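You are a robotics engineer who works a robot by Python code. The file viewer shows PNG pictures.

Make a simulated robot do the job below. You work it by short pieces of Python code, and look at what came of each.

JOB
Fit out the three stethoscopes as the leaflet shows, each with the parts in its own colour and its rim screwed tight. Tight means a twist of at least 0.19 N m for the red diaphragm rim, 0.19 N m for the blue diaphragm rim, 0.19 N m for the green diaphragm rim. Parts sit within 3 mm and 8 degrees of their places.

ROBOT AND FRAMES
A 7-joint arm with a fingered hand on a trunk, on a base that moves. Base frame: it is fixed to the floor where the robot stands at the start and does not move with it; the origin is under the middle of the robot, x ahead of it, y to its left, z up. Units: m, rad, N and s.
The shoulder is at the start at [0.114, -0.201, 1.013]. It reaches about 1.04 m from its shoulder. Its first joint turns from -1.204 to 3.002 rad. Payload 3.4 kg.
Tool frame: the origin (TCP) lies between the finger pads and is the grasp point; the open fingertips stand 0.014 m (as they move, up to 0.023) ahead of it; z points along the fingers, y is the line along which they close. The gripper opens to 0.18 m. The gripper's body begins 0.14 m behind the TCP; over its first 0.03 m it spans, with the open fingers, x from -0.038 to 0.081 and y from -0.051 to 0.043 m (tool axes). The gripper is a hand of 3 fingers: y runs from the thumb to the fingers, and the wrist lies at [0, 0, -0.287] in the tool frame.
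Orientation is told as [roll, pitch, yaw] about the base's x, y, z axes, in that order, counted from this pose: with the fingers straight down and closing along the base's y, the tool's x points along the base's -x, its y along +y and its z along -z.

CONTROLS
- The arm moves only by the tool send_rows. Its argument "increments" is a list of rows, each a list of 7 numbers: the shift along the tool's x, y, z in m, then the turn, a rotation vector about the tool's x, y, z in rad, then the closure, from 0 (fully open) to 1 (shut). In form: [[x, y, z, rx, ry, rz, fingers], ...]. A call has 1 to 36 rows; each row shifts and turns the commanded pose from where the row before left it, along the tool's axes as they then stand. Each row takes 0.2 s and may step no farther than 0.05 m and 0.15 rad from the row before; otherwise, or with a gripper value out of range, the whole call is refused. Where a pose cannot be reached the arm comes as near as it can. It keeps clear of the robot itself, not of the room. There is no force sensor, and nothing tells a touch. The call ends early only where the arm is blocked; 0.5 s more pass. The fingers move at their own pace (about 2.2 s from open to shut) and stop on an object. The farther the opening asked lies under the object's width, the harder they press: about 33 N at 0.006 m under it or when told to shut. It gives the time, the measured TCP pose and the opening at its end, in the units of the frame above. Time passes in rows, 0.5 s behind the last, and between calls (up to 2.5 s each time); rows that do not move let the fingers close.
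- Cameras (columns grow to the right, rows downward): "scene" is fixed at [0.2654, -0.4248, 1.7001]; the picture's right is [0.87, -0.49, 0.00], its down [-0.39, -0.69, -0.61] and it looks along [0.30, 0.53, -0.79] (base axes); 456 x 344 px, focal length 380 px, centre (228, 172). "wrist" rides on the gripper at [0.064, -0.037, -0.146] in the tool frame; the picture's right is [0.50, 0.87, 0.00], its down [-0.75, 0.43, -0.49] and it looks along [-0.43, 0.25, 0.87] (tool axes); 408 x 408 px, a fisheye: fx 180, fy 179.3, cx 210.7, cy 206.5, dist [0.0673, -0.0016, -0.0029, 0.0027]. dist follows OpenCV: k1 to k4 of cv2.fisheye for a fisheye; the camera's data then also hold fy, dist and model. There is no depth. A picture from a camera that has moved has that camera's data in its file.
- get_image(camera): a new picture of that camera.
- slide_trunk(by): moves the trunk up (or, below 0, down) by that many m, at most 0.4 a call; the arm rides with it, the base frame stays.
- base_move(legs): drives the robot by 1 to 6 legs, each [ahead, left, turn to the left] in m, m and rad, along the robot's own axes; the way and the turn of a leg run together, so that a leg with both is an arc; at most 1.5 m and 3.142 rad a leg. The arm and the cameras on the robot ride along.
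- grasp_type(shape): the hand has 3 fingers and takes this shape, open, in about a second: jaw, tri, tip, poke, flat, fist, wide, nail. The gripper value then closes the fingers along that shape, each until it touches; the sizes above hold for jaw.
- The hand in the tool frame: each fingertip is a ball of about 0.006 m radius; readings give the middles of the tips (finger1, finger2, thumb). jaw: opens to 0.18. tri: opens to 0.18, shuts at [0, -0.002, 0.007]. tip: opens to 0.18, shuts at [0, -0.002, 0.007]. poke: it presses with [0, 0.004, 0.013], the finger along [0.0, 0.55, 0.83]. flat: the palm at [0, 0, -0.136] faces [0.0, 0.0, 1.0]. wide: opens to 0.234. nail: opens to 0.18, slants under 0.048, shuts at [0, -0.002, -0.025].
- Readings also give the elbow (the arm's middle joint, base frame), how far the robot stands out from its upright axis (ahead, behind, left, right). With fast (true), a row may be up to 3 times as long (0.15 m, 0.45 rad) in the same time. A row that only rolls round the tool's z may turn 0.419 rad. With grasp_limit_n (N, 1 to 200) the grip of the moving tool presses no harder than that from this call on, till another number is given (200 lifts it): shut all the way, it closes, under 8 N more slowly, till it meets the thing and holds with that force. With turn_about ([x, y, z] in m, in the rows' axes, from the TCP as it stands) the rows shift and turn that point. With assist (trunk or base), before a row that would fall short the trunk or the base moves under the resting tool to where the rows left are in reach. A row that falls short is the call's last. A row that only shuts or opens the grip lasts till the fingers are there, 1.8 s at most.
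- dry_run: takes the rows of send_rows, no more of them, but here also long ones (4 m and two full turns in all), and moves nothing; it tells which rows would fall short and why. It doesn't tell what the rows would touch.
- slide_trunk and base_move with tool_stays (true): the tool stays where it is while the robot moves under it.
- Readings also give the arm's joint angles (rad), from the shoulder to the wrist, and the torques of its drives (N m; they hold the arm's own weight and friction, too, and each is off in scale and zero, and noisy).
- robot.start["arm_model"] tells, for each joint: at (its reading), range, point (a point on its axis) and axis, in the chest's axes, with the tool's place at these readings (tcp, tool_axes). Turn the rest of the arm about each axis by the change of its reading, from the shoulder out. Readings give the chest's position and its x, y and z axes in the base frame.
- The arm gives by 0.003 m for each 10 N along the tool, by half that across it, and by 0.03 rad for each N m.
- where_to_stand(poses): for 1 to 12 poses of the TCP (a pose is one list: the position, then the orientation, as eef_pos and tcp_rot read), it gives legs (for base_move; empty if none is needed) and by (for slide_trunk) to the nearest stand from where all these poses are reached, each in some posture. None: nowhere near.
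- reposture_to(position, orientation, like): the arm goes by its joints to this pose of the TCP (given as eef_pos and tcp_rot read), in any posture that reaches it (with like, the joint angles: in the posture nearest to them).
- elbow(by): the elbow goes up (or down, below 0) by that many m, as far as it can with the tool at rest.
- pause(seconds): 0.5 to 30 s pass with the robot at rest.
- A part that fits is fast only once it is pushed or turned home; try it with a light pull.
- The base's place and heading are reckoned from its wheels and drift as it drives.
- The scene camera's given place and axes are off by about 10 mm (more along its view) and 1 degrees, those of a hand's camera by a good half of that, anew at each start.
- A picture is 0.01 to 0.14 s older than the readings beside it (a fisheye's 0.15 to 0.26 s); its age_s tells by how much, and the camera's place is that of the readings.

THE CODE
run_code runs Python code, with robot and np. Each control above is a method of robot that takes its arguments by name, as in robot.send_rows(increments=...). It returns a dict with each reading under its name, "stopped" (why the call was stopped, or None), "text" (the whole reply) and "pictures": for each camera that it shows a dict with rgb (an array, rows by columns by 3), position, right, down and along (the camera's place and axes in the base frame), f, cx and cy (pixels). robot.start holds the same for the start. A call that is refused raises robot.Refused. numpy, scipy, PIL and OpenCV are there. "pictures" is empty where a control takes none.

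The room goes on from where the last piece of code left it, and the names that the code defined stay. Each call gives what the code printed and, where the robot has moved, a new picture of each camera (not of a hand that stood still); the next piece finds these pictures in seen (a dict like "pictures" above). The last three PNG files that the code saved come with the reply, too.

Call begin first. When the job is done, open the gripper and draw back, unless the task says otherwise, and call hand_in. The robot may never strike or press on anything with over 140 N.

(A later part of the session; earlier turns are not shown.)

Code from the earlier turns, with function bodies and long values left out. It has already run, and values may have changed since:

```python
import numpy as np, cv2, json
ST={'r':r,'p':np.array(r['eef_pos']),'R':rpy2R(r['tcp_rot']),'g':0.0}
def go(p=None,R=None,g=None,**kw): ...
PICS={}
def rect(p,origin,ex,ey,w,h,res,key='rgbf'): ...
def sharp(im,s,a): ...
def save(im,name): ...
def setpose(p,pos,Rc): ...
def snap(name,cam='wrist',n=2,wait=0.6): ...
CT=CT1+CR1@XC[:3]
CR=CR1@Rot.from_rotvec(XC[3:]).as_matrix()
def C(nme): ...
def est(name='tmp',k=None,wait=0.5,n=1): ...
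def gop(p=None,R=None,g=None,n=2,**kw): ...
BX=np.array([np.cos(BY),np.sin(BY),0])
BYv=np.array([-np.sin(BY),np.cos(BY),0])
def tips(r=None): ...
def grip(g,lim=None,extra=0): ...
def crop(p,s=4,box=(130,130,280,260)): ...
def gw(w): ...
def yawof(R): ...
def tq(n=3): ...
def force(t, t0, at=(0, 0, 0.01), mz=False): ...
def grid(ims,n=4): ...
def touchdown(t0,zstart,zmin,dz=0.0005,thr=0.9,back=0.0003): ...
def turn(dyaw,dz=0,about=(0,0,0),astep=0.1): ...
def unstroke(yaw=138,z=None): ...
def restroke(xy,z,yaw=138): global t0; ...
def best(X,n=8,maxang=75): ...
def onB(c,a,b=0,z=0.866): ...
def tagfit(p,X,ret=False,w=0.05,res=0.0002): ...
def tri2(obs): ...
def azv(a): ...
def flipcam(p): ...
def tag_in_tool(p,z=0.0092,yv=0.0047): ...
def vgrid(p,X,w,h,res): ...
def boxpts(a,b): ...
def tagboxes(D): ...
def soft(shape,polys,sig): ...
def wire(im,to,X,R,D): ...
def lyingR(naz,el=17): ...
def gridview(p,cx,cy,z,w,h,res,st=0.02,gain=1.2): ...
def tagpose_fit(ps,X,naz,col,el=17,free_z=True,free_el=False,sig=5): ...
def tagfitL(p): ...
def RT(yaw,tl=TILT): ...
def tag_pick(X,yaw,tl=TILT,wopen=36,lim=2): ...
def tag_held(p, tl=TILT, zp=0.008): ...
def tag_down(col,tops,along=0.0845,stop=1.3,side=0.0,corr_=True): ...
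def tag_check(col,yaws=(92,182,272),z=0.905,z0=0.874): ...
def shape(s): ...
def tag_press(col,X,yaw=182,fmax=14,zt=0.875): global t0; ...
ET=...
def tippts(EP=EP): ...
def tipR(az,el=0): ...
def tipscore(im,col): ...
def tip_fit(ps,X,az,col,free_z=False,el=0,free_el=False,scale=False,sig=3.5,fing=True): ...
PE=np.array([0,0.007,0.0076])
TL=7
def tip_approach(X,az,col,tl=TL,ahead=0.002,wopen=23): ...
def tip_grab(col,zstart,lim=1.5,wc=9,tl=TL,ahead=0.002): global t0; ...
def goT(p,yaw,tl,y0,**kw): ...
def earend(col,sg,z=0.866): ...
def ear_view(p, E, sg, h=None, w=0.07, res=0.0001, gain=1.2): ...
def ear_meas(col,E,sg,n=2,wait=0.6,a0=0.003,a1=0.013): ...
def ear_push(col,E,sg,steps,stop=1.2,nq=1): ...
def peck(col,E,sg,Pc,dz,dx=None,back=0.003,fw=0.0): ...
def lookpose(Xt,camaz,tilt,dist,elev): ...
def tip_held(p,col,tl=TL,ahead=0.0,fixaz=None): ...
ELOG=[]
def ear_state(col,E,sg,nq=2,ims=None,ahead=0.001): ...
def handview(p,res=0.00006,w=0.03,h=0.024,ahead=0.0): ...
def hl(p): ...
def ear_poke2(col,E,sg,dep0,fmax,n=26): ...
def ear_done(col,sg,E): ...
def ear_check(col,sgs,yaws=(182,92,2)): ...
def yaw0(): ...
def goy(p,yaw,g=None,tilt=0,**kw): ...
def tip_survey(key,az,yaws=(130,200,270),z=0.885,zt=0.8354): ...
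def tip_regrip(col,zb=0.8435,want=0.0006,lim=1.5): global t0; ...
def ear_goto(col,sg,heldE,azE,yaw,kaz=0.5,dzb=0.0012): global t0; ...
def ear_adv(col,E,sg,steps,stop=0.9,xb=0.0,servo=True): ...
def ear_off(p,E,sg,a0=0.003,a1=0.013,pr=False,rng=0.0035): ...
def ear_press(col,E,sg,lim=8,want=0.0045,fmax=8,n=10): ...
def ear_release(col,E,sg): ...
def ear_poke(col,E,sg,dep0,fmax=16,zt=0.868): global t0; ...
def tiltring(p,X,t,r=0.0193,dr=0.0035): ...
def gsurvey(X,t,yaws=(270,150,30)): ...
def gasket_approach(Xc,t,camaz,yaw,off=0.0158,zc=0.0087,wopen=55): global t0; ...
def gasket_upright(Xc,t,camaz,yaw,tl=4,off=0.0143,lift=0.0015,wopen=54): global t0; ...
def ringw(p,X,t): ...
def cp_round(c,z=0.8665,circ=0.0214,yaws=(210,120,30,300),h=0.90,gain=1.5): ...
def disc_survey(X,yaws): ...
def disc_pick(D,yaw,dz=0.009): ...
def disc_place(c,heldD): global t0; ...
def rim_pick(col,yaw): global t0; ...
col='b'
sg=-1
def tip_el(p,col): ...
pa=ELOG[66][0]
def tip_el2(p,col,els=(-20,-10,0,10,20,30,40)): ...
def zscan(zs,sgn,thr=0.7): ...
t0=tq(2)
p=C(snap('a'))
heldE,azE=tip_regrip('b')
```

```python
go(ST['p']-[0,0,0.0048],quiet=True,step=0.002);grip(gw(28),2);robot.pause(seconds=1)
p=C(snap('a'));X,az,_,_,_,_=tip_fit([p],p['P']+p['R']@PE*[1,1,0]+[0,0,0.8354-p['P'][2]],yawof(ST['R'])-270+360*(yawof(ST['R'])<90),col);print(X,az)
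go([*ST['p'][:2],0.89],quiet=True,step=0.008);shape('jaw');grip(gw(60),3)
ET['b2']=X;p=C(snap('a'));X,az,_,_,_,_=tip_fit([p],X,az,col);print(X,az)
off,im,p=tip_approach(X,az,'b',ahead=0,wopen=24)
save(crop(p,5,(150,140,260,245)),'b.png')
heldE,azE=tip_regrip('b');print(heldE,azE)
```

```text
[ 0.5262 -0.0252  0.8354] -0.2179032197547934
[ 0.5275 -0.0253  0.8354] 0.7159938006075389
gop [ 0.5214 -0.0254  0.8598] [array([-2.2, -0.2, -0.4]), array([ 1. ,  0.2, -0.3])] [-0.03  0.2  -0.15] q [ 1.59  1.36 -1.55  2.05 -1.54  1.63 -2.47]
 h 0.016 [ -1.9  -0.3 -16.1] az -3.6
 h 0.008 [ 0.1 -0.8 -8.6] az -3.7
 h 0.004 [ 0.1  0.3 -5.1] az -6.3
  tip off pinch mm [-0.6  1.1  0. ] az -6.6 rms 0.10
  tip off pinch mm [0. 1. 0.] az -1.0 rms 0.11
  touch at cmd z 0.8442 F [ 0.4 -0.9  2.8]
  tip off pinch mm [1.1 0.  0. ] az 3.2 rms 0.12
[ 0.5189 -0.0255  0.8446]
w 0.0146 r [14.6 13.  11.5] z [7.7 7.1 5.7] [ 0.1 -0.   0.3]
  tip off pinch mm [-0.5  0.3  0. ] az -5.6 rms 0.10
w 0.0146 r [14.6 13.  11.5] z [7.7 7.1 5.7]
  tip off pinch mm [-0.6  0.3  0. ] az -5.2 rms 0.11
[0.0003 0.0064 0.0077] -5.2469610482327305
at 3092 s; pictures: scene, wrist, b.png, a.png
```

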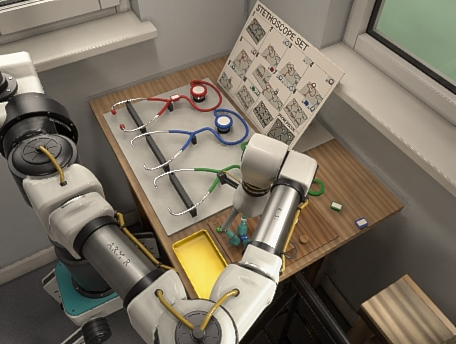

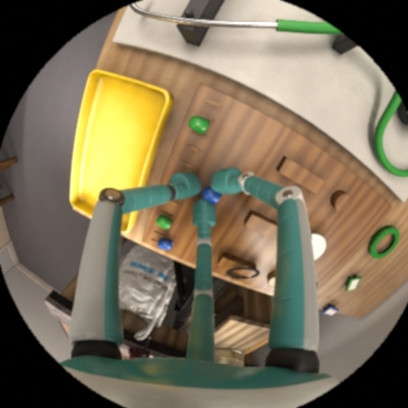

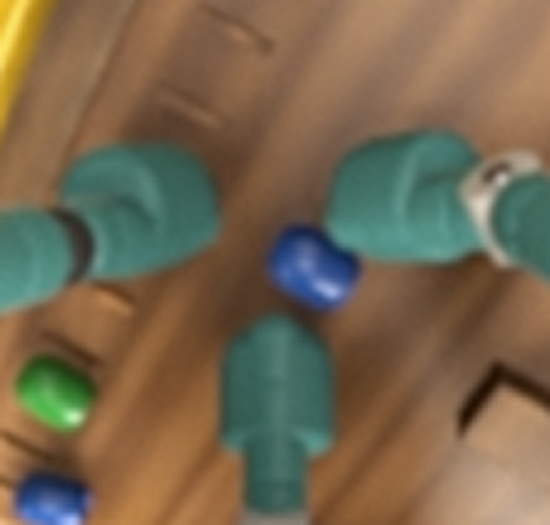

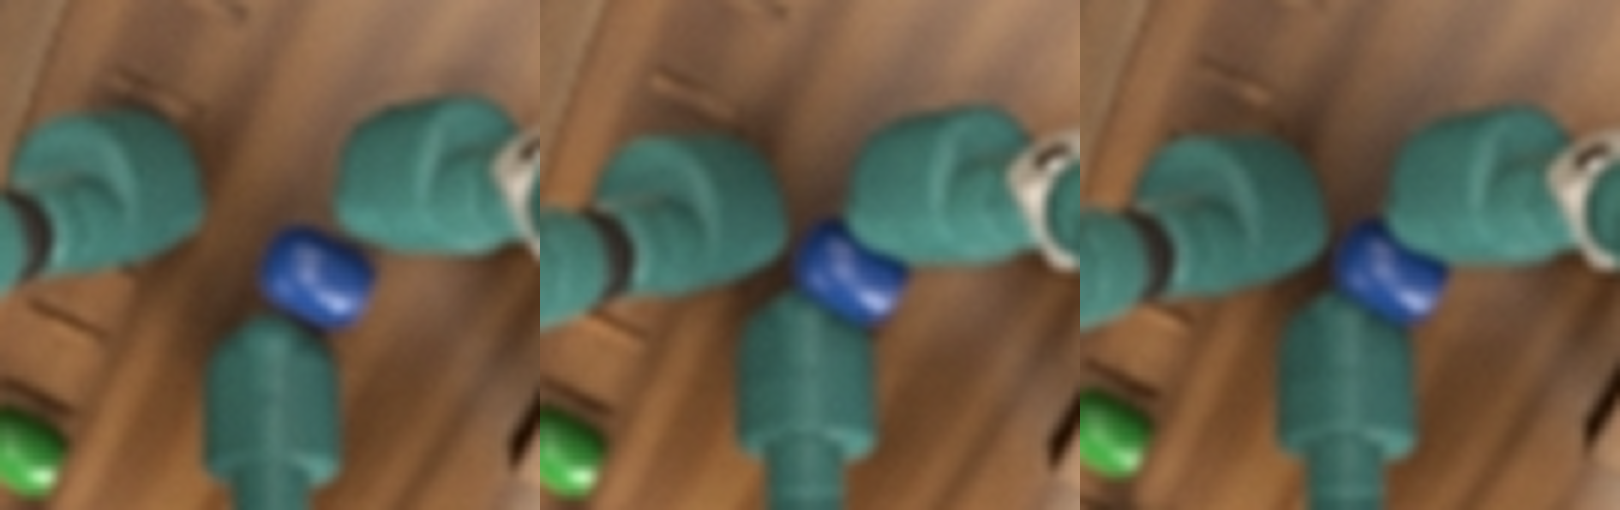

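```python
E,zIm=ear_goto(col,sg,heldE,-2,181.76)
print(ST['p'])
```

```text
gop [0.3849 0.3167 0.8895] [array([-2. , -0. ,  1.9]), array([ 0.2, -0.2, -0.9])] [0.18 0.01 0.06] q [ 1.7   0.43 -1.57  2.4  -1.58  1.45  0.35]
  tip off pinch mm [0.  0.5 0. ] az 12.4 rms 0.13
  tube off 0.5 score 0.45
w 0.0146 r [14.6 13.  11.5] z [7.7 7.1 5.7]
  touch at cmd z 0.8846 F [ 0.2 -0.   1.7]
touch meas 0.8850 [0.7 0.4 0.1]
  tip off pinch mm [-0.   0.3  0. ] az 10.9 rms 0.11
  tip z 0.8695 dx 0.2 gap 6.5
   TCP z 0.8779 want 0.8771
[0.3852 0.3147 0.8767]
at 3122 s; pictures: scene, wrist, a.png
```

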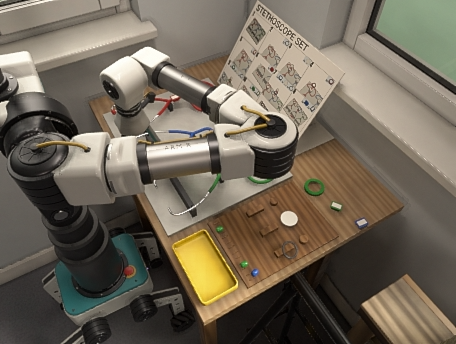

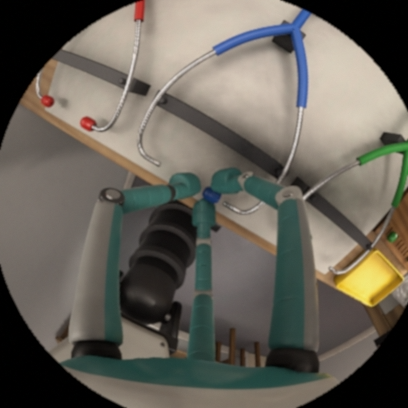

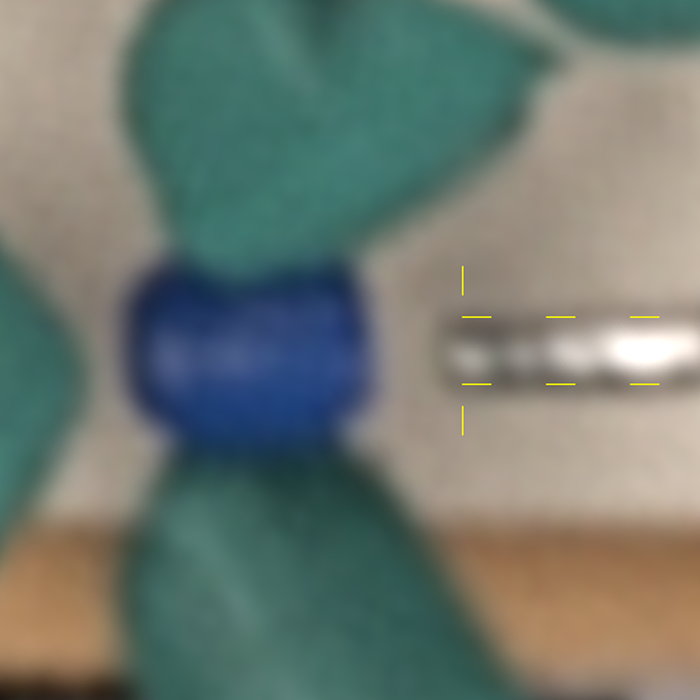

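```python
pc=C(snap('a',n=5))
R=RT(270,TL);out=[]
def tipview(p_,col,gain=1.6):
    q=setpose(p_,R@CT,R@CR);c=R@PE
    im=rect(q,c+np.array([-0.014,0.013,0]),np.array([1.,0,0]),np.array([0,-1.,0]),0.030,0.026,0.00006)
    im=np.clip(sharp(im,12,0.9)*gain,0,255).astype(np.uint8).copy();cv2.line(im,(0,int(0.013/0.00006)),(im.shape[1],int(0.013/0.00006)),(255,255,0),1);return im
save(np.hstack([tipview(p_,'b') for p_ in (pa,PICS['ep2'] if False else C('ep2'),pc)]),'a.png')
save(np.hstack([tipview(ELOG[i][0],'r') for i in (0,41,44)]),'b.png')
```

```text
at 3123 s; pictures: scene, wrist, a.png, b.png
```

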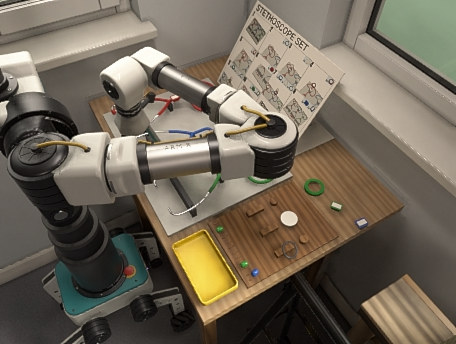

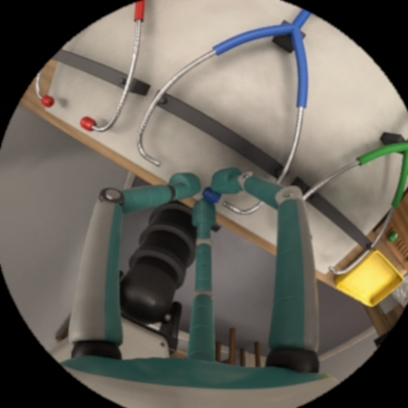

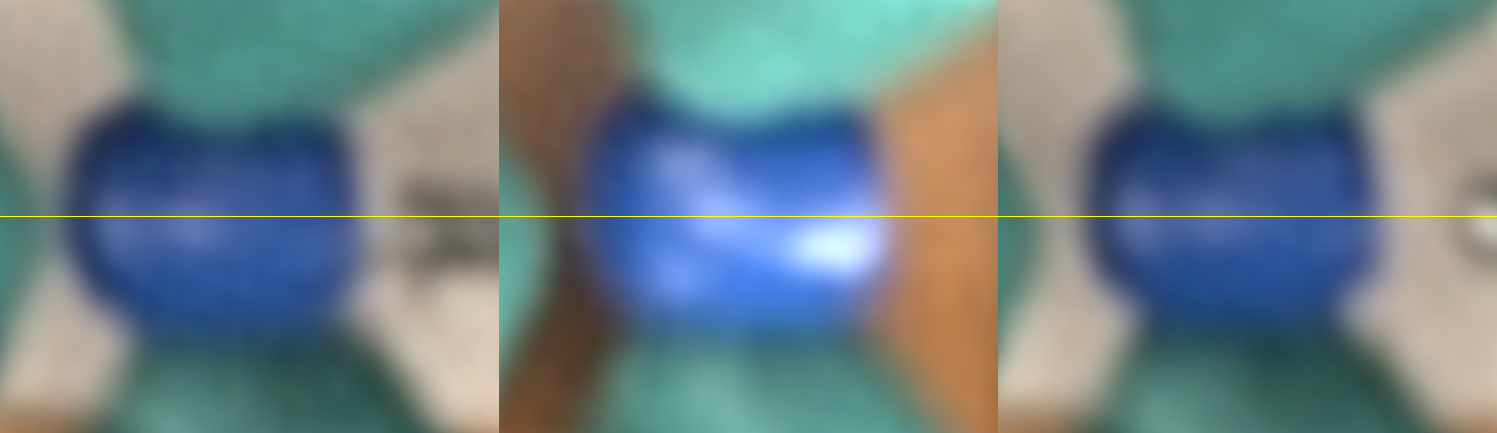

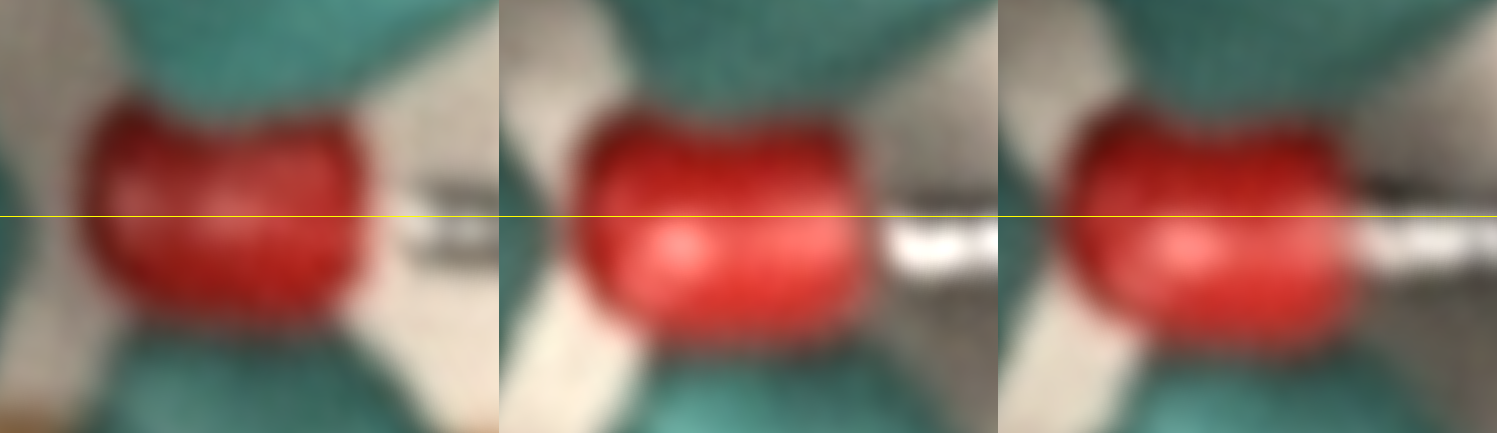

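```python
turn(-2.5,0,about=PE)
p,dx,gap,E2=ear_meas(col,E,sg,n=2);go(ST['p']+BX*dx*0.6,quiet=True);t0=tq(3)
F,dep=ear_adv(col,E,sg,[0.002,0.0015,0.001]+[0.0008]*8)
save(np.hstack([tipview(e_[0],'b') for e_ in ELOG[-4:]]),'b.png')
```

```text
tip off pinch mm [0.  0.3 0. ] az 13.2 rms 0.11
  tip z 0.8696 dx 0.3 gap 5.3
#80 depth meas -3.5 cmd -2.7 dx -0.2 z 0.8683 Fax 0.0 Fx 0.1 Fz -0.0 in hand [0.  0.3] az 11.1 w 14.7
#81 depth meas -2.3 cmd -1.2 dx 0.1 z 0.8696 Fax 0.0 Fx 0.1 Fz 0.1 in hand [0.  0.4] az 9.5 w 14.7
#82 depth meas -0.2 cmd -0.5 dx -0.2 z 0.8704 Fax 0.6 Fx -0.1 Fz 0.4 in hand [-0.3  0.4] az 12.4 w 14.7
#83 depth meas -0.7 cmd 0.4 dx -0.3 z 0.8688 Fax 0.4 Fx 0.3 Fz 0.4 in hand [-0.2  0.8] az 2.4 w 14.7
#84 depth meas -0.7 cmd 0.9 dx -0.2 z 0.8690 Fax 0.8 Fx -0.0 Fz -0.2 in hand [-0.6  0.6] az 1.3 w 14.7
#85 depth meas 0.3 cmd 0.8 dx -0.2 z 0.8689 Fax 1.0 Fx 0.2 Fz 0.3 in hand [-1.4  0.5] az -14.3 w 14.6
at 3133 s; pictures: scene, wrist, a.png, b.png
```

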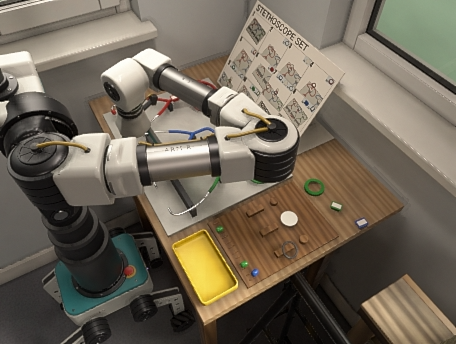

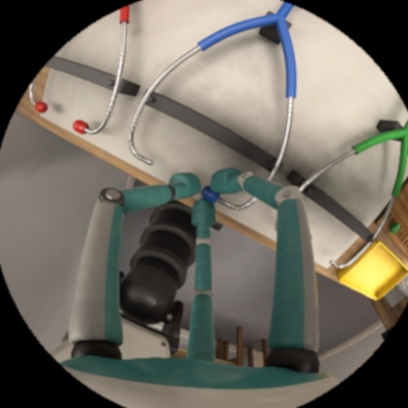

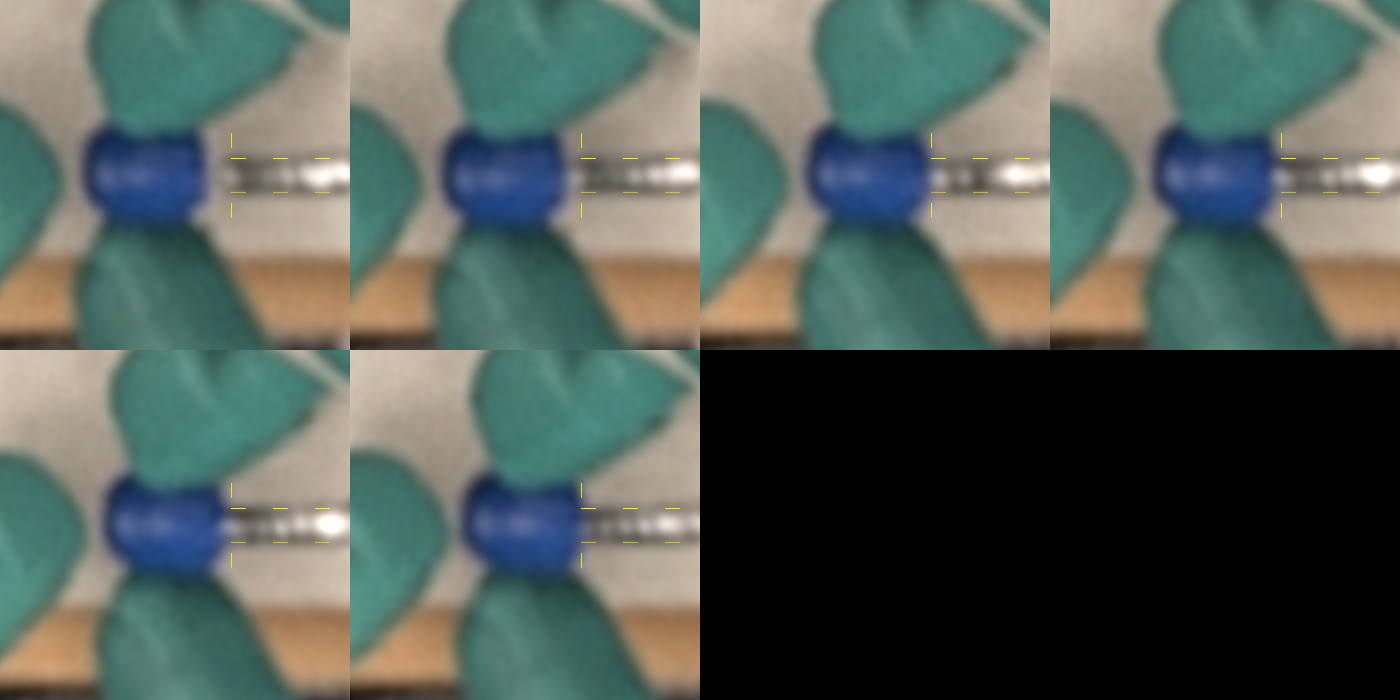

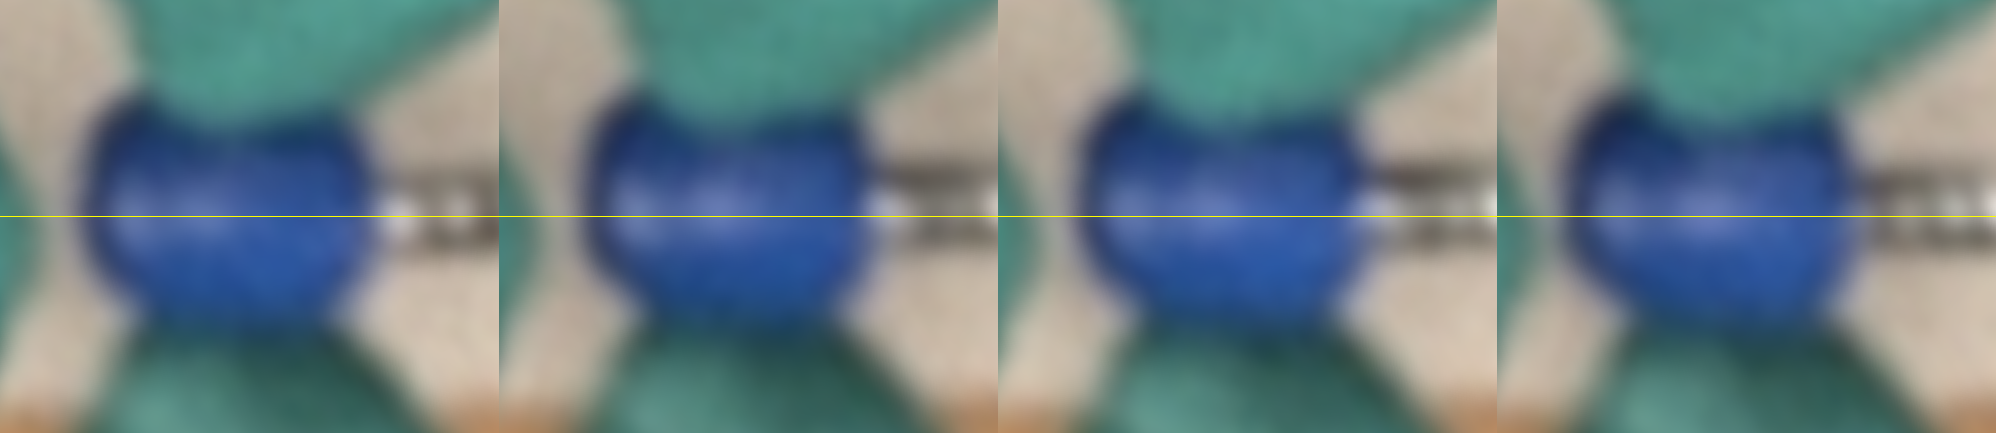

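```python
def lab(im,t):
    im=cv2.resize(im,None,fx=0.6,fy=0.6);cv2.putText(im,t,(5,20),0,0.6,(255,255,0),2);return im
ii=[0,3,5,8,9,11,13,15,17,20,25,30,43,44,46,47,48,49,50,52,55,58,81,85]
save(grid([lab(tipview(ELOG[i][0],'r'),'%d z%.1f F%.1f'%(i,1000*ELOG[i][0]['cmd'][0][2],abs(ELOG[i][1][1]))) for i in ii],6),'a.png')
```

```text
at 3133 s; pictures: a.png
```

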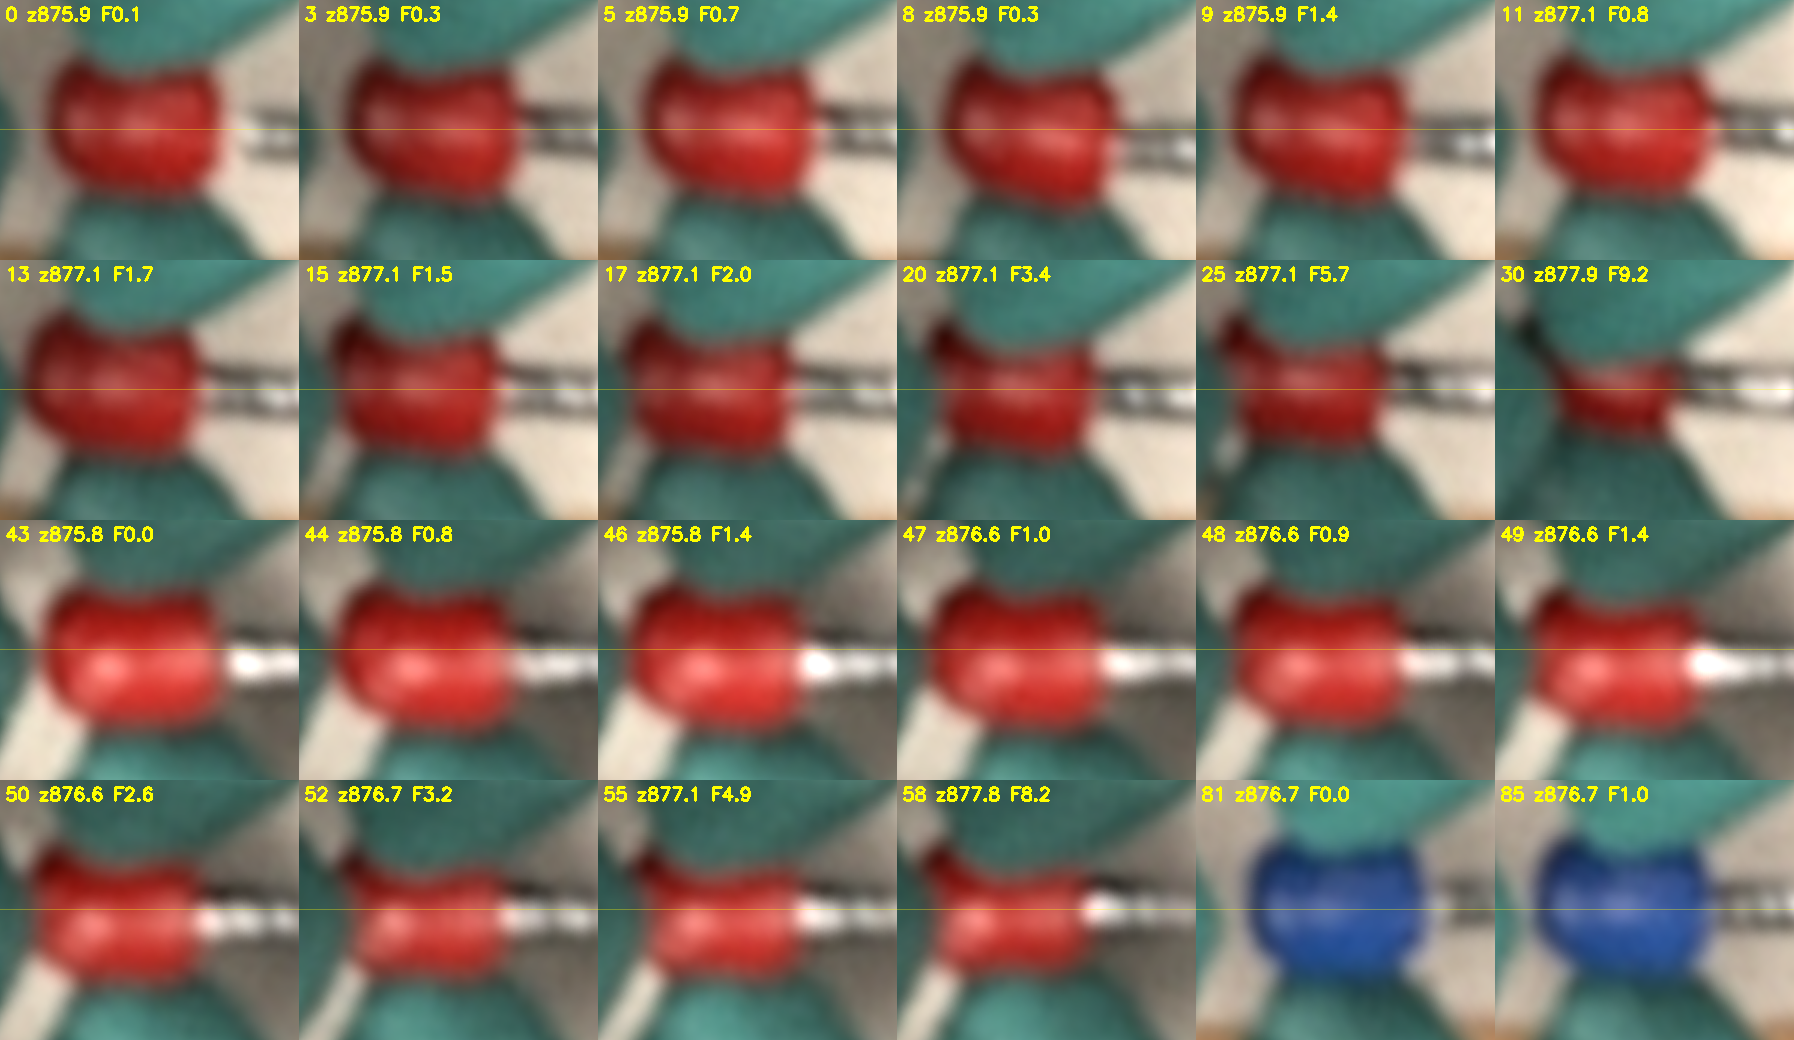

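```python
n0=len(ELOG)
go(ST['p']+[0,0,0.0004]+sg*BYv*0.001,quiet=True,step=0.002);ear_state(col,E,sg,nq=1,ahead=0.002)
grip(gw(8),4);ear_state(col,E,sg,nq=1,ahead=0.002)
for i in range(2):
    go(ST['p']+sg*BYv*0.001,quiet=True,step=0.002,tol=0.014);ear_state(col,E,sg,nq=1,ahead=0.003)
def showlog(n0): save(grid([lab(tipview(ELOG[i][0],'r'),'%d z%.1f F%.1f'%(i,1000*ELOG[i][0]['cmd'][0][2],abs(ELOG[i][1][1]))) for i in range(n0,len(ELOG))][-12:],6),'a.png')
showlog(n0-1)
```

```text
#86 depth meas 0.1 cmd 1.5 dx -0.1 z 0.8695 Fax 1.0 Fx -0.0 Fz 0.2 in hand [-1.7  0.6] az 1.8 w 14.6
#87 depth meas -0.4 cmd 0.9 dx 0.6 z 0.8695 Fax 0.8 Fx 0.1 Fz 0.3 in hand [-2.3 -0.1] az -11.1 w 13.7
#88 depth meas 0.1 cmd 1.8 dx 0.3 z 0.8691 Fax 1.6 Fx -0.4 Fz 0.0 in hand [-2.4  0.3] az -13.2 w 13.1
#89 depth meas 2.2 cmd 2.5 dx -0.5 z 0.8683 Fax 2.8 Fx -0.4 Fz 1.0 in hand [-2.7  0.2] az -13.7 w 13.1
at 3137 s; pictures: scene, wrist, a.png
```

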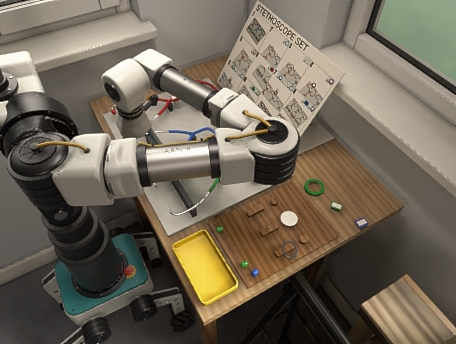

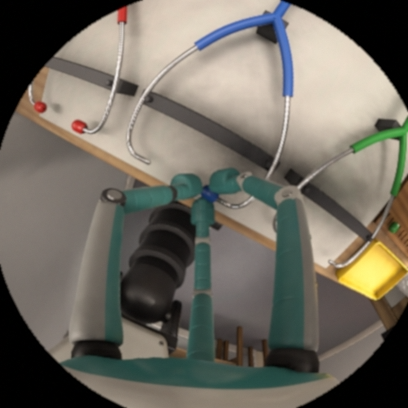

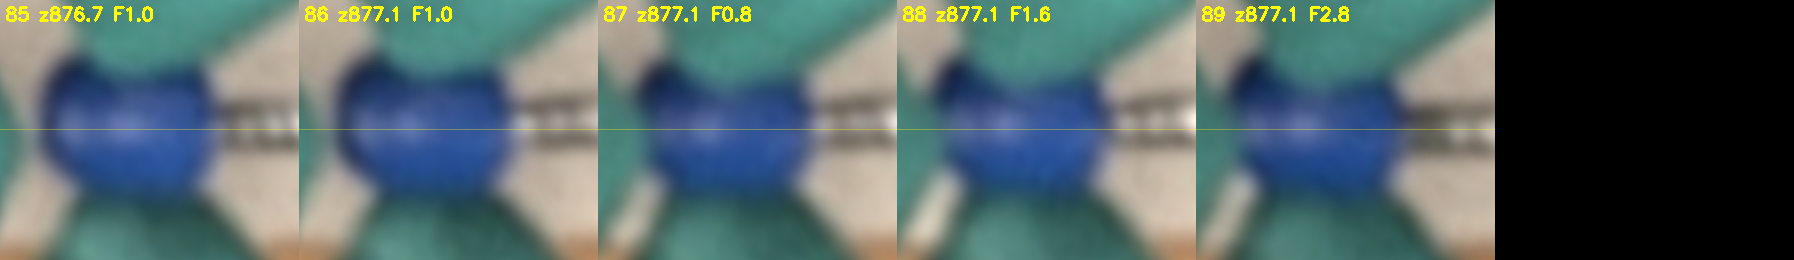

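```python
n0=len(ELOG)
for i in range(3):
    go(ST['p']+[0,0,-0.0005],quiet=True,step=0.002,tol=0.014);ear_state(col,E,sg,nq=2,ahead=0.003)
showlog(n0-3)
```

```text
#90 depth meas 2.2 cmd 2.5 dx -0.6 z 0.8683 Fax 2.9 Fx -0.5 Fz 0.5 in hand [-2.7  0.3] az -11.7 w 13.1
#91 depth meas 1.4 cmd 2.9 dx -0.2 z 0.8680 Fax 2.1 Fx -0.1 Fz 0.9 in hand [-2.3  0.5] az -16.0 w 13.4
#92 depth meas 1.4 cmd 2.8 dx -0.6 z 0.8676 Fax 2.0 Fx -0.0 Fz 1.5 in hand [-2.4  0.3] az -10.1 w 12.8
at 3141 s; pictures: scene, wrist, a.png
```

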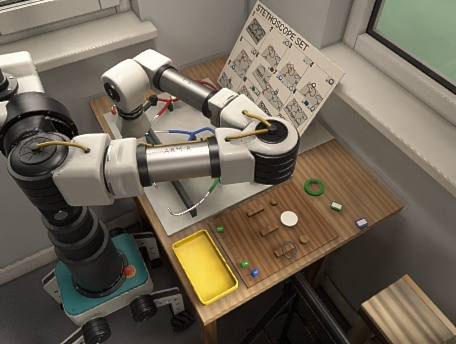

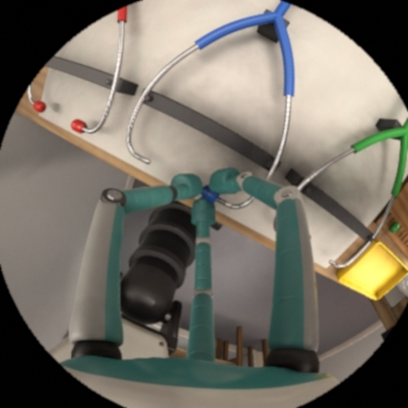

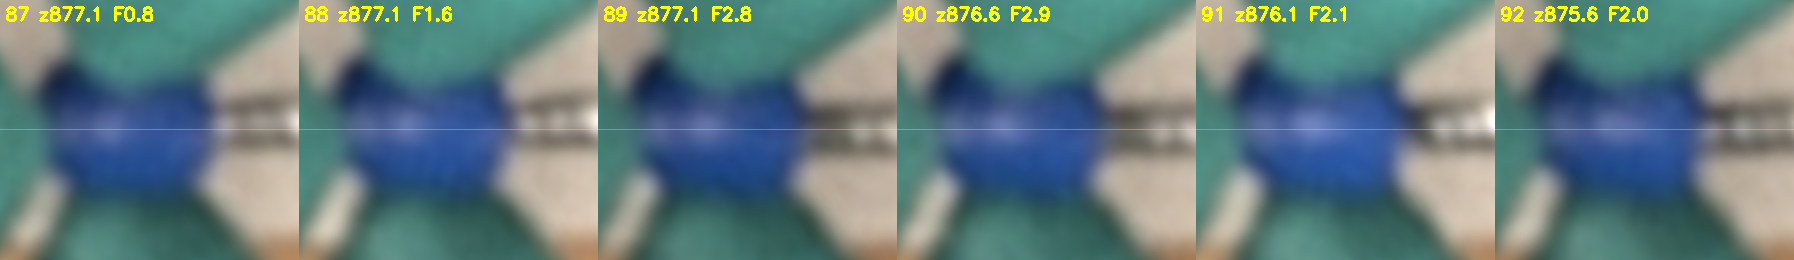

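```python
n0=len(ELOG)
go(ST['p']+[0,0,0.0003],quiet=True,step=0.002,tol=0.014)
F,dep=ear_press(col,E,sg)
showlog(n0-1)
```

```text
#93 depth meas 1.5 cmd 3.2 dx -0.6 z 0.8676 Fax 2.8 Fx 0.3 Fz 1.2 in hand [-2.   0.4] az -15.4 w 13.1
#94 depth meas 2.0 cmd 3.9 dx -0.4 z 0.8676 Fax 3.4 Fx 0.1 Fz 1.3 in hand [-2.3 -0.2] az -13.4 w 13.2
#95 depth meas 2.5 cmd 5.1 dx -0.5 z 0.8677 Fax 4.0 Fx 0.4 Fz 2.8 in hand [-2.1  0.2] az -20.1 w 13.1
#96 depth meas 2.4 cmd 5.4 dx 0.2 z 0.8679 Fax 5.5 Fx 0.0 Fz 1.7 in hand [-2.8 -0.2] az -11.7 w 13.1
#97 depth meas 2.9 cmd 5.9 dx 0.0 z 0.8688 Fax 6.2 Fx -0.4 Fz 1.2 in hand [-3.3  0.1] az -14.1 w 13.1
#98 depth meas 3.9 cmd 6.6 dx -0.0 z 0.8689 Fax 6.9 Fx -0.3 Fz 3.2 in hand [-3.6  0.6] az -14.2 w 13.1
#99 depth meas 3.8 cmd 7.2 dx 0.3 z 0.8694 Fax 7.4 Fx -0.3 Fz 1.6 in hand [-4.   0.5] az -14.6 w 13.1
#100 depth meas 3.6 cmd 7.5 dx 0.2 z 0.8694 Fax 8.9 Fx -0.7 Fz 1.9 in hand [-4.7  0.4] az -14.3 w 13.1
at 3150 s; pictures: scene, wrist, a.png
```

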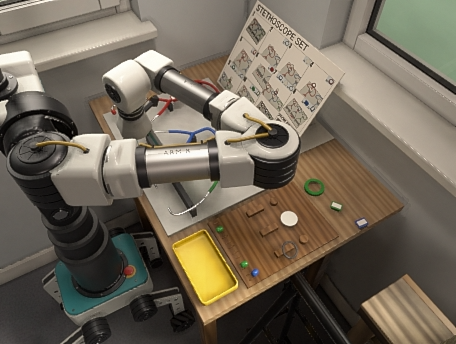

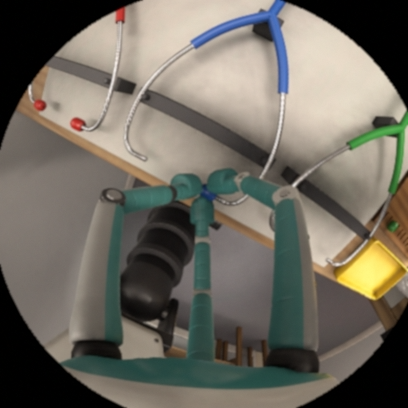

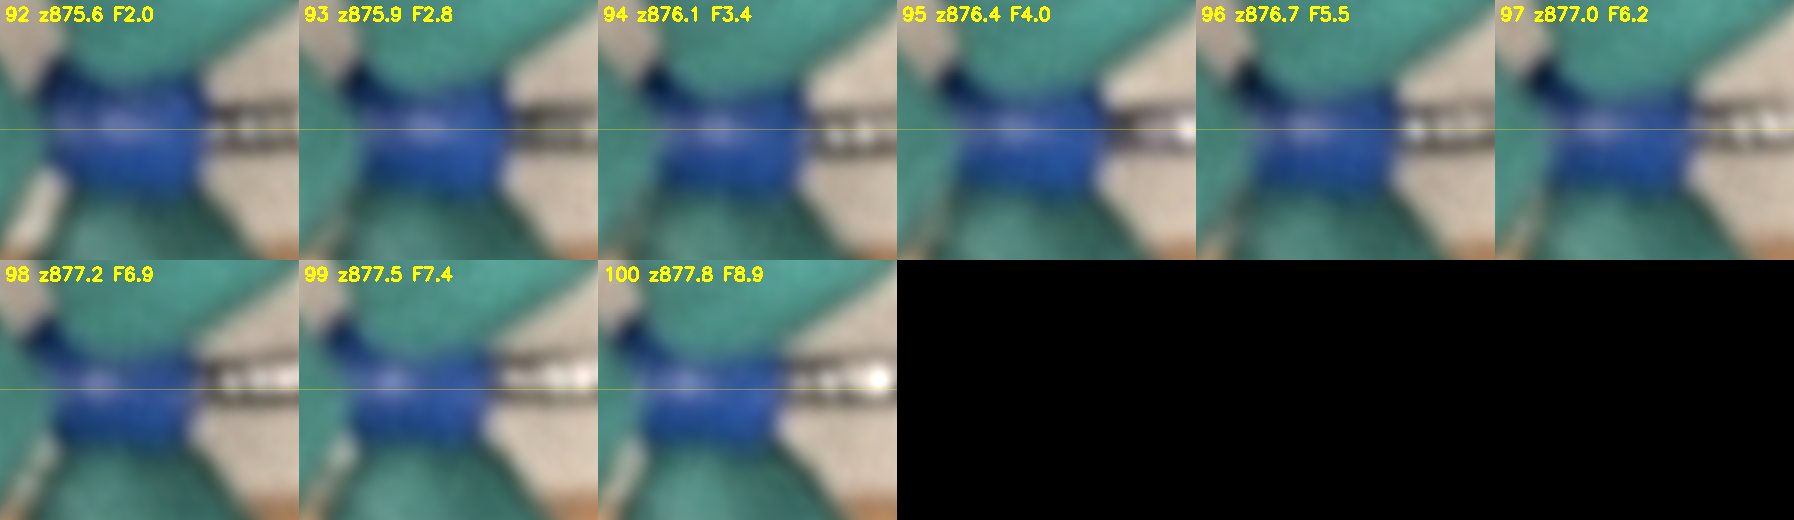

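```python
n0=len(ELOG)
F,dep=ear_press(col,E,sg,lim=9,want=0.008,fmax=11,n=5)
showlog(n0-1)
```

```text
#101 depth meas 3.8 cmd 7.6 dx 0.3 z 0.8695 Fax 8.9 Fx -0.5 Fz 2.4 in hand [-4.6  0.4] az -14.2 w 13.0
#102 depth meas 3.8 cmd 7.6 dx 0.7 z 0.8709 Fax 7.3 Fx 0.2 Fz 1.8 in hand [-5.7  0.4] az -14.2 w 14.3
at 3152 s; pictures: scene, wrist, a.png
```

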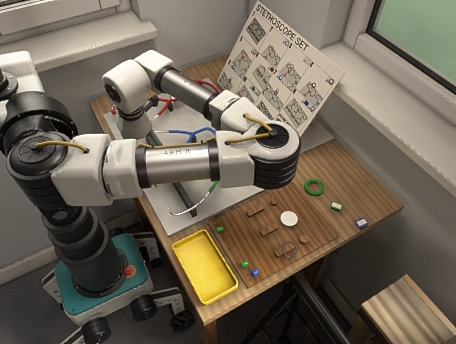

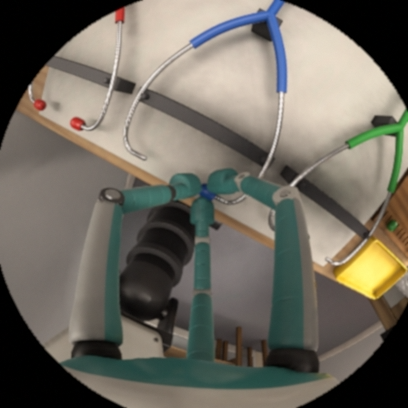

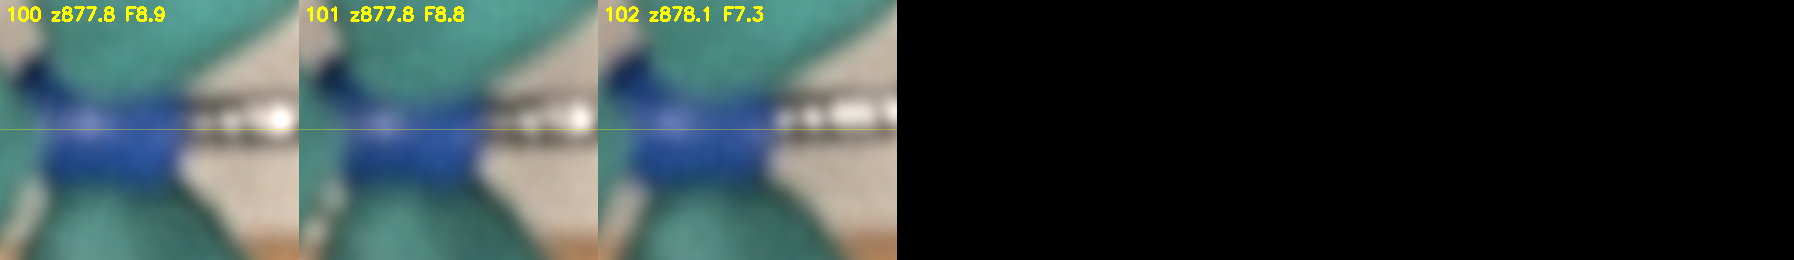

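```python
n0=len(ELOG)
for s,lim in ((0.002,None),(0.002,5),(0.0015,3),(0.0015,None),(0.0012,None),(0.001,None),(0.001,None),(0.001,None)):
    go(ST['p']-sg*BYv*s,quiet=True,step=0.002,tol=0.014)
    if lim: grip(gw(9),lim)
    F,dx,dep,h=ear_state(col,E,sg,ahead=0.003,nq=1)
    if F[0]<-0.5 or dep<0.002: break
showlog(n0-1)
```

```text
#103 depth meas 4.0 cmd 6.8 dx 0.4 z 0.8705 Fax 4.6 Fx 0.7 Fz 2.1 in hand [-4.4  1.1] az -5.1 w 12.5
#104 depth meas 4.1 cmd 6.2 dx 0.8 z 0.8701 Fax 2.7 Fx 0.7 Fz 2.3 in hand [-3.   0.4] az -14.0 w 12.9
#105 depth meas 4.2 cmd 4.9 dx 0.7 z 0.8699 Fax 1.5 Fx 1.1 Fz 2.8 in hand [-2.8  0.9] az -13.8 w 12.2
#106 depth meas 4.0 cmd 4.5 dx 0.4 z 0.8709 Fax -0.8 Fx -0.8 Fz 2.7 in hand [-1.7  0.9] az -11.6 w 11.9
at 3158 s; pictures: scene, wrist, a.png
```

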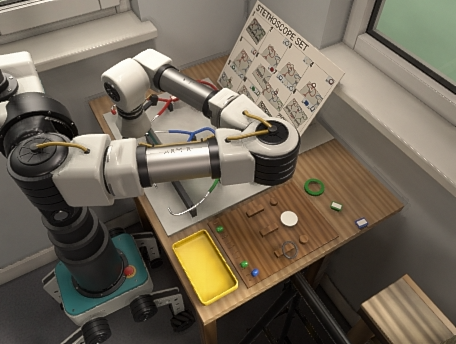

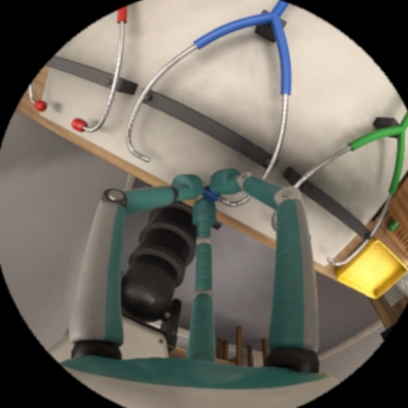

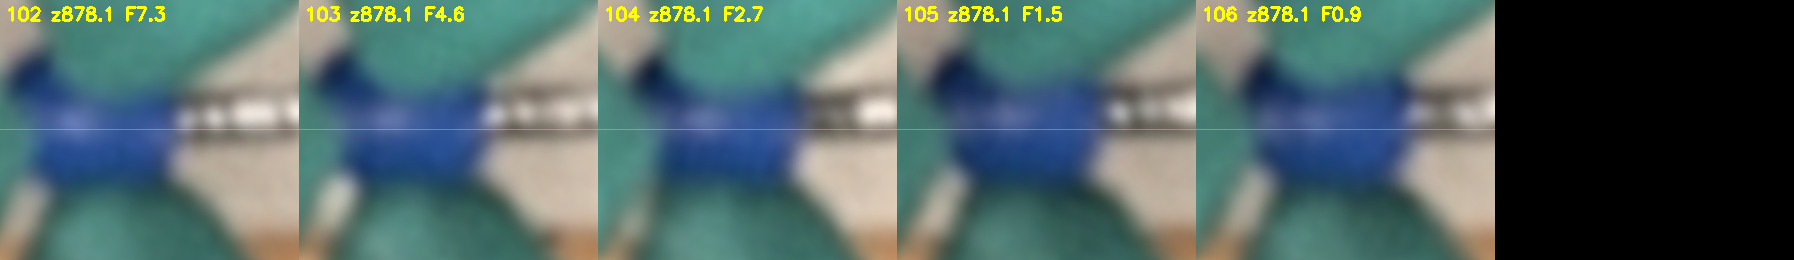

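```python
def ear_open(col,E,sg):
    grip(gw(28),2);p=C(snap('en0',n=2));X,az,_,ims,_,rm=tip_fit([p],E-sg*BYv*0.003,90*sg+1.76,col);dep=0.0088+sg*(X-E)@BYv
    print(X,az,'depth %.1f'%(1000*dep),'dx %.1f'%(1000*(X-E)@BX));save(np.hstack([ear_view(p,E,sg,gain=1.4)[50:450],ims[0]]),'b.png');return dep
dep=ear_open(col,E,sg)
```

```text
[0.3858 0.2987 0.868 ] -89.24406431211469 depth 5.3 dx -0.1
at 3160 s; pictures: scene, wrist, b.png
```

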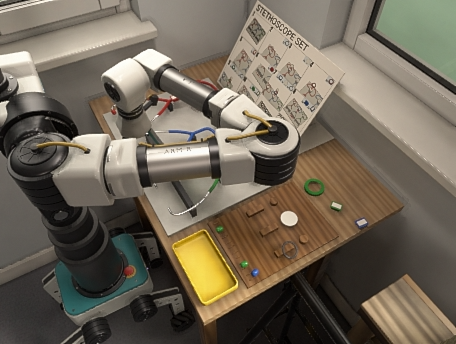

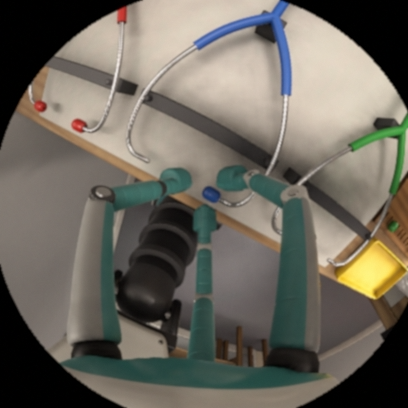

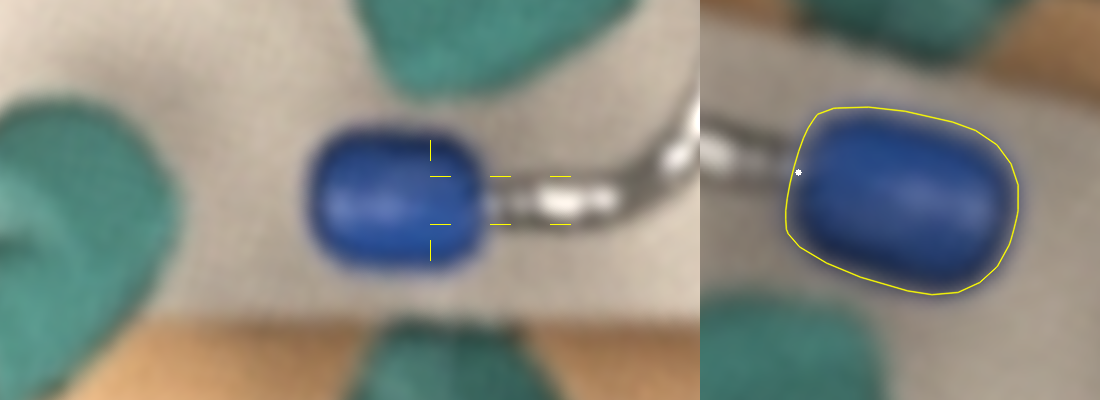

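```python
ear_poke(col,E,sg,dep)
ear_check(col,[-1],yaws=(182,92,240))
```

```text
gop [0.3853 0.3161 0.8753] [array([ 2.4, -0.7, -1.3]), array([-0.1,  0.5,  1.1]), array([-0.3, -0.7,  0.2])] [-0.1  -0.04  0.06] q [ 1.73  0.3  -1.63  2.33 -1.56  1.51  0.42]
TCP mm:F   -20.8:0.0(-0.0,0.1) -19.8:-0.1(-0.0,-0.2) -19.3:-0.0(0.1,-0.2) -18.9:0.1(-0.0,0.1) -18.0:1.2(-0.3,0.5) -17.0:2.5(-0.0,-0.2) -17.8:3.4(-0.1,0.2) -16.0:3.9(0.3,0.3) -15.1:5.7(0.1,0.4) -15.3:6.8(0.0,1.1) -13.6:6.9(-0.0,-0.1) -13.1:7.2(0.0,-1.5) -11.6:6.9(0.2,0.4) -11.6:7.5(-0.1,1.4) -11.0:8.0(-0.5,-0.5) -11.2:9.3(-0.1,1.3) -9.9:11.5(-0.1,1.0) -9.9:13.2(-0.1,-0.6) -8.9:13.8(-0.7,0.5) -8.7:15.2(-0.5,1.1) -8.8:16.2(-0.5,1.1)
b -1 [0.3862 0.2942 0.8689] depth 9.8 dx 0.2 az off 2.0 rms 0.14
at 3213 s; pictures: scene, wrist, a.png
```

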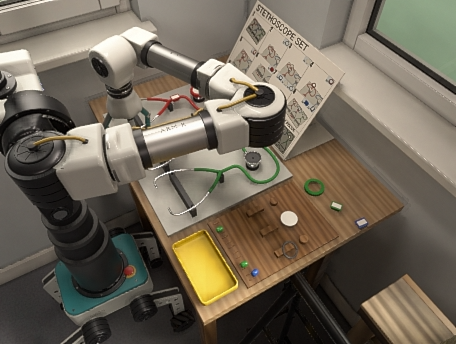

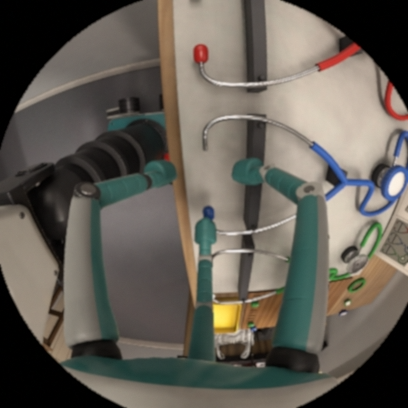

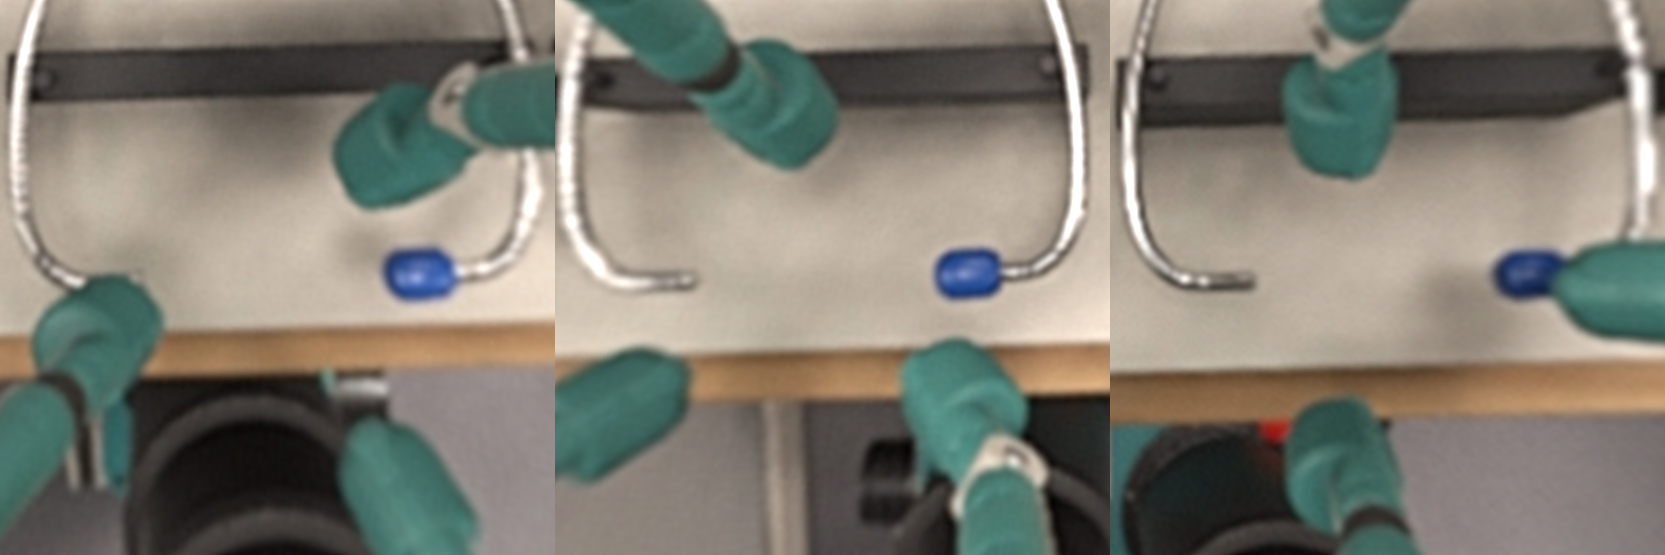

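```python
go([*ST['p'][:2],0.92],quiet=True)
goy([0.51,-0.08,0.92],200,quiet=True);est(k=0.9)
X,az,ps=tip_survey('b1',15,yaws=(130,200,275))
print('flip',tip_fit(ps,X,az+180,'b')[5],'as is',tip_fit(ps,X,az,'b')[5])
save(np.hstack([gridview(p_,X[0],X[1]+0.01,0.83,0.1,0.1,0.00018,st=0.02,gain=1.2) for p_ in ps]),'b.png')
```

```text
free z [ 0.5047 -0.1135  0.8355] 16.450159189600072 0.12344270602672458
[ 0.5047 -0.1135  0.8354] 16.55907765208254 0.12484587078764103
flip 0.13942817064781599 as is 0.12496301358958795
at 3230 s; pictures: scene, wrist, a.png, b.png
```

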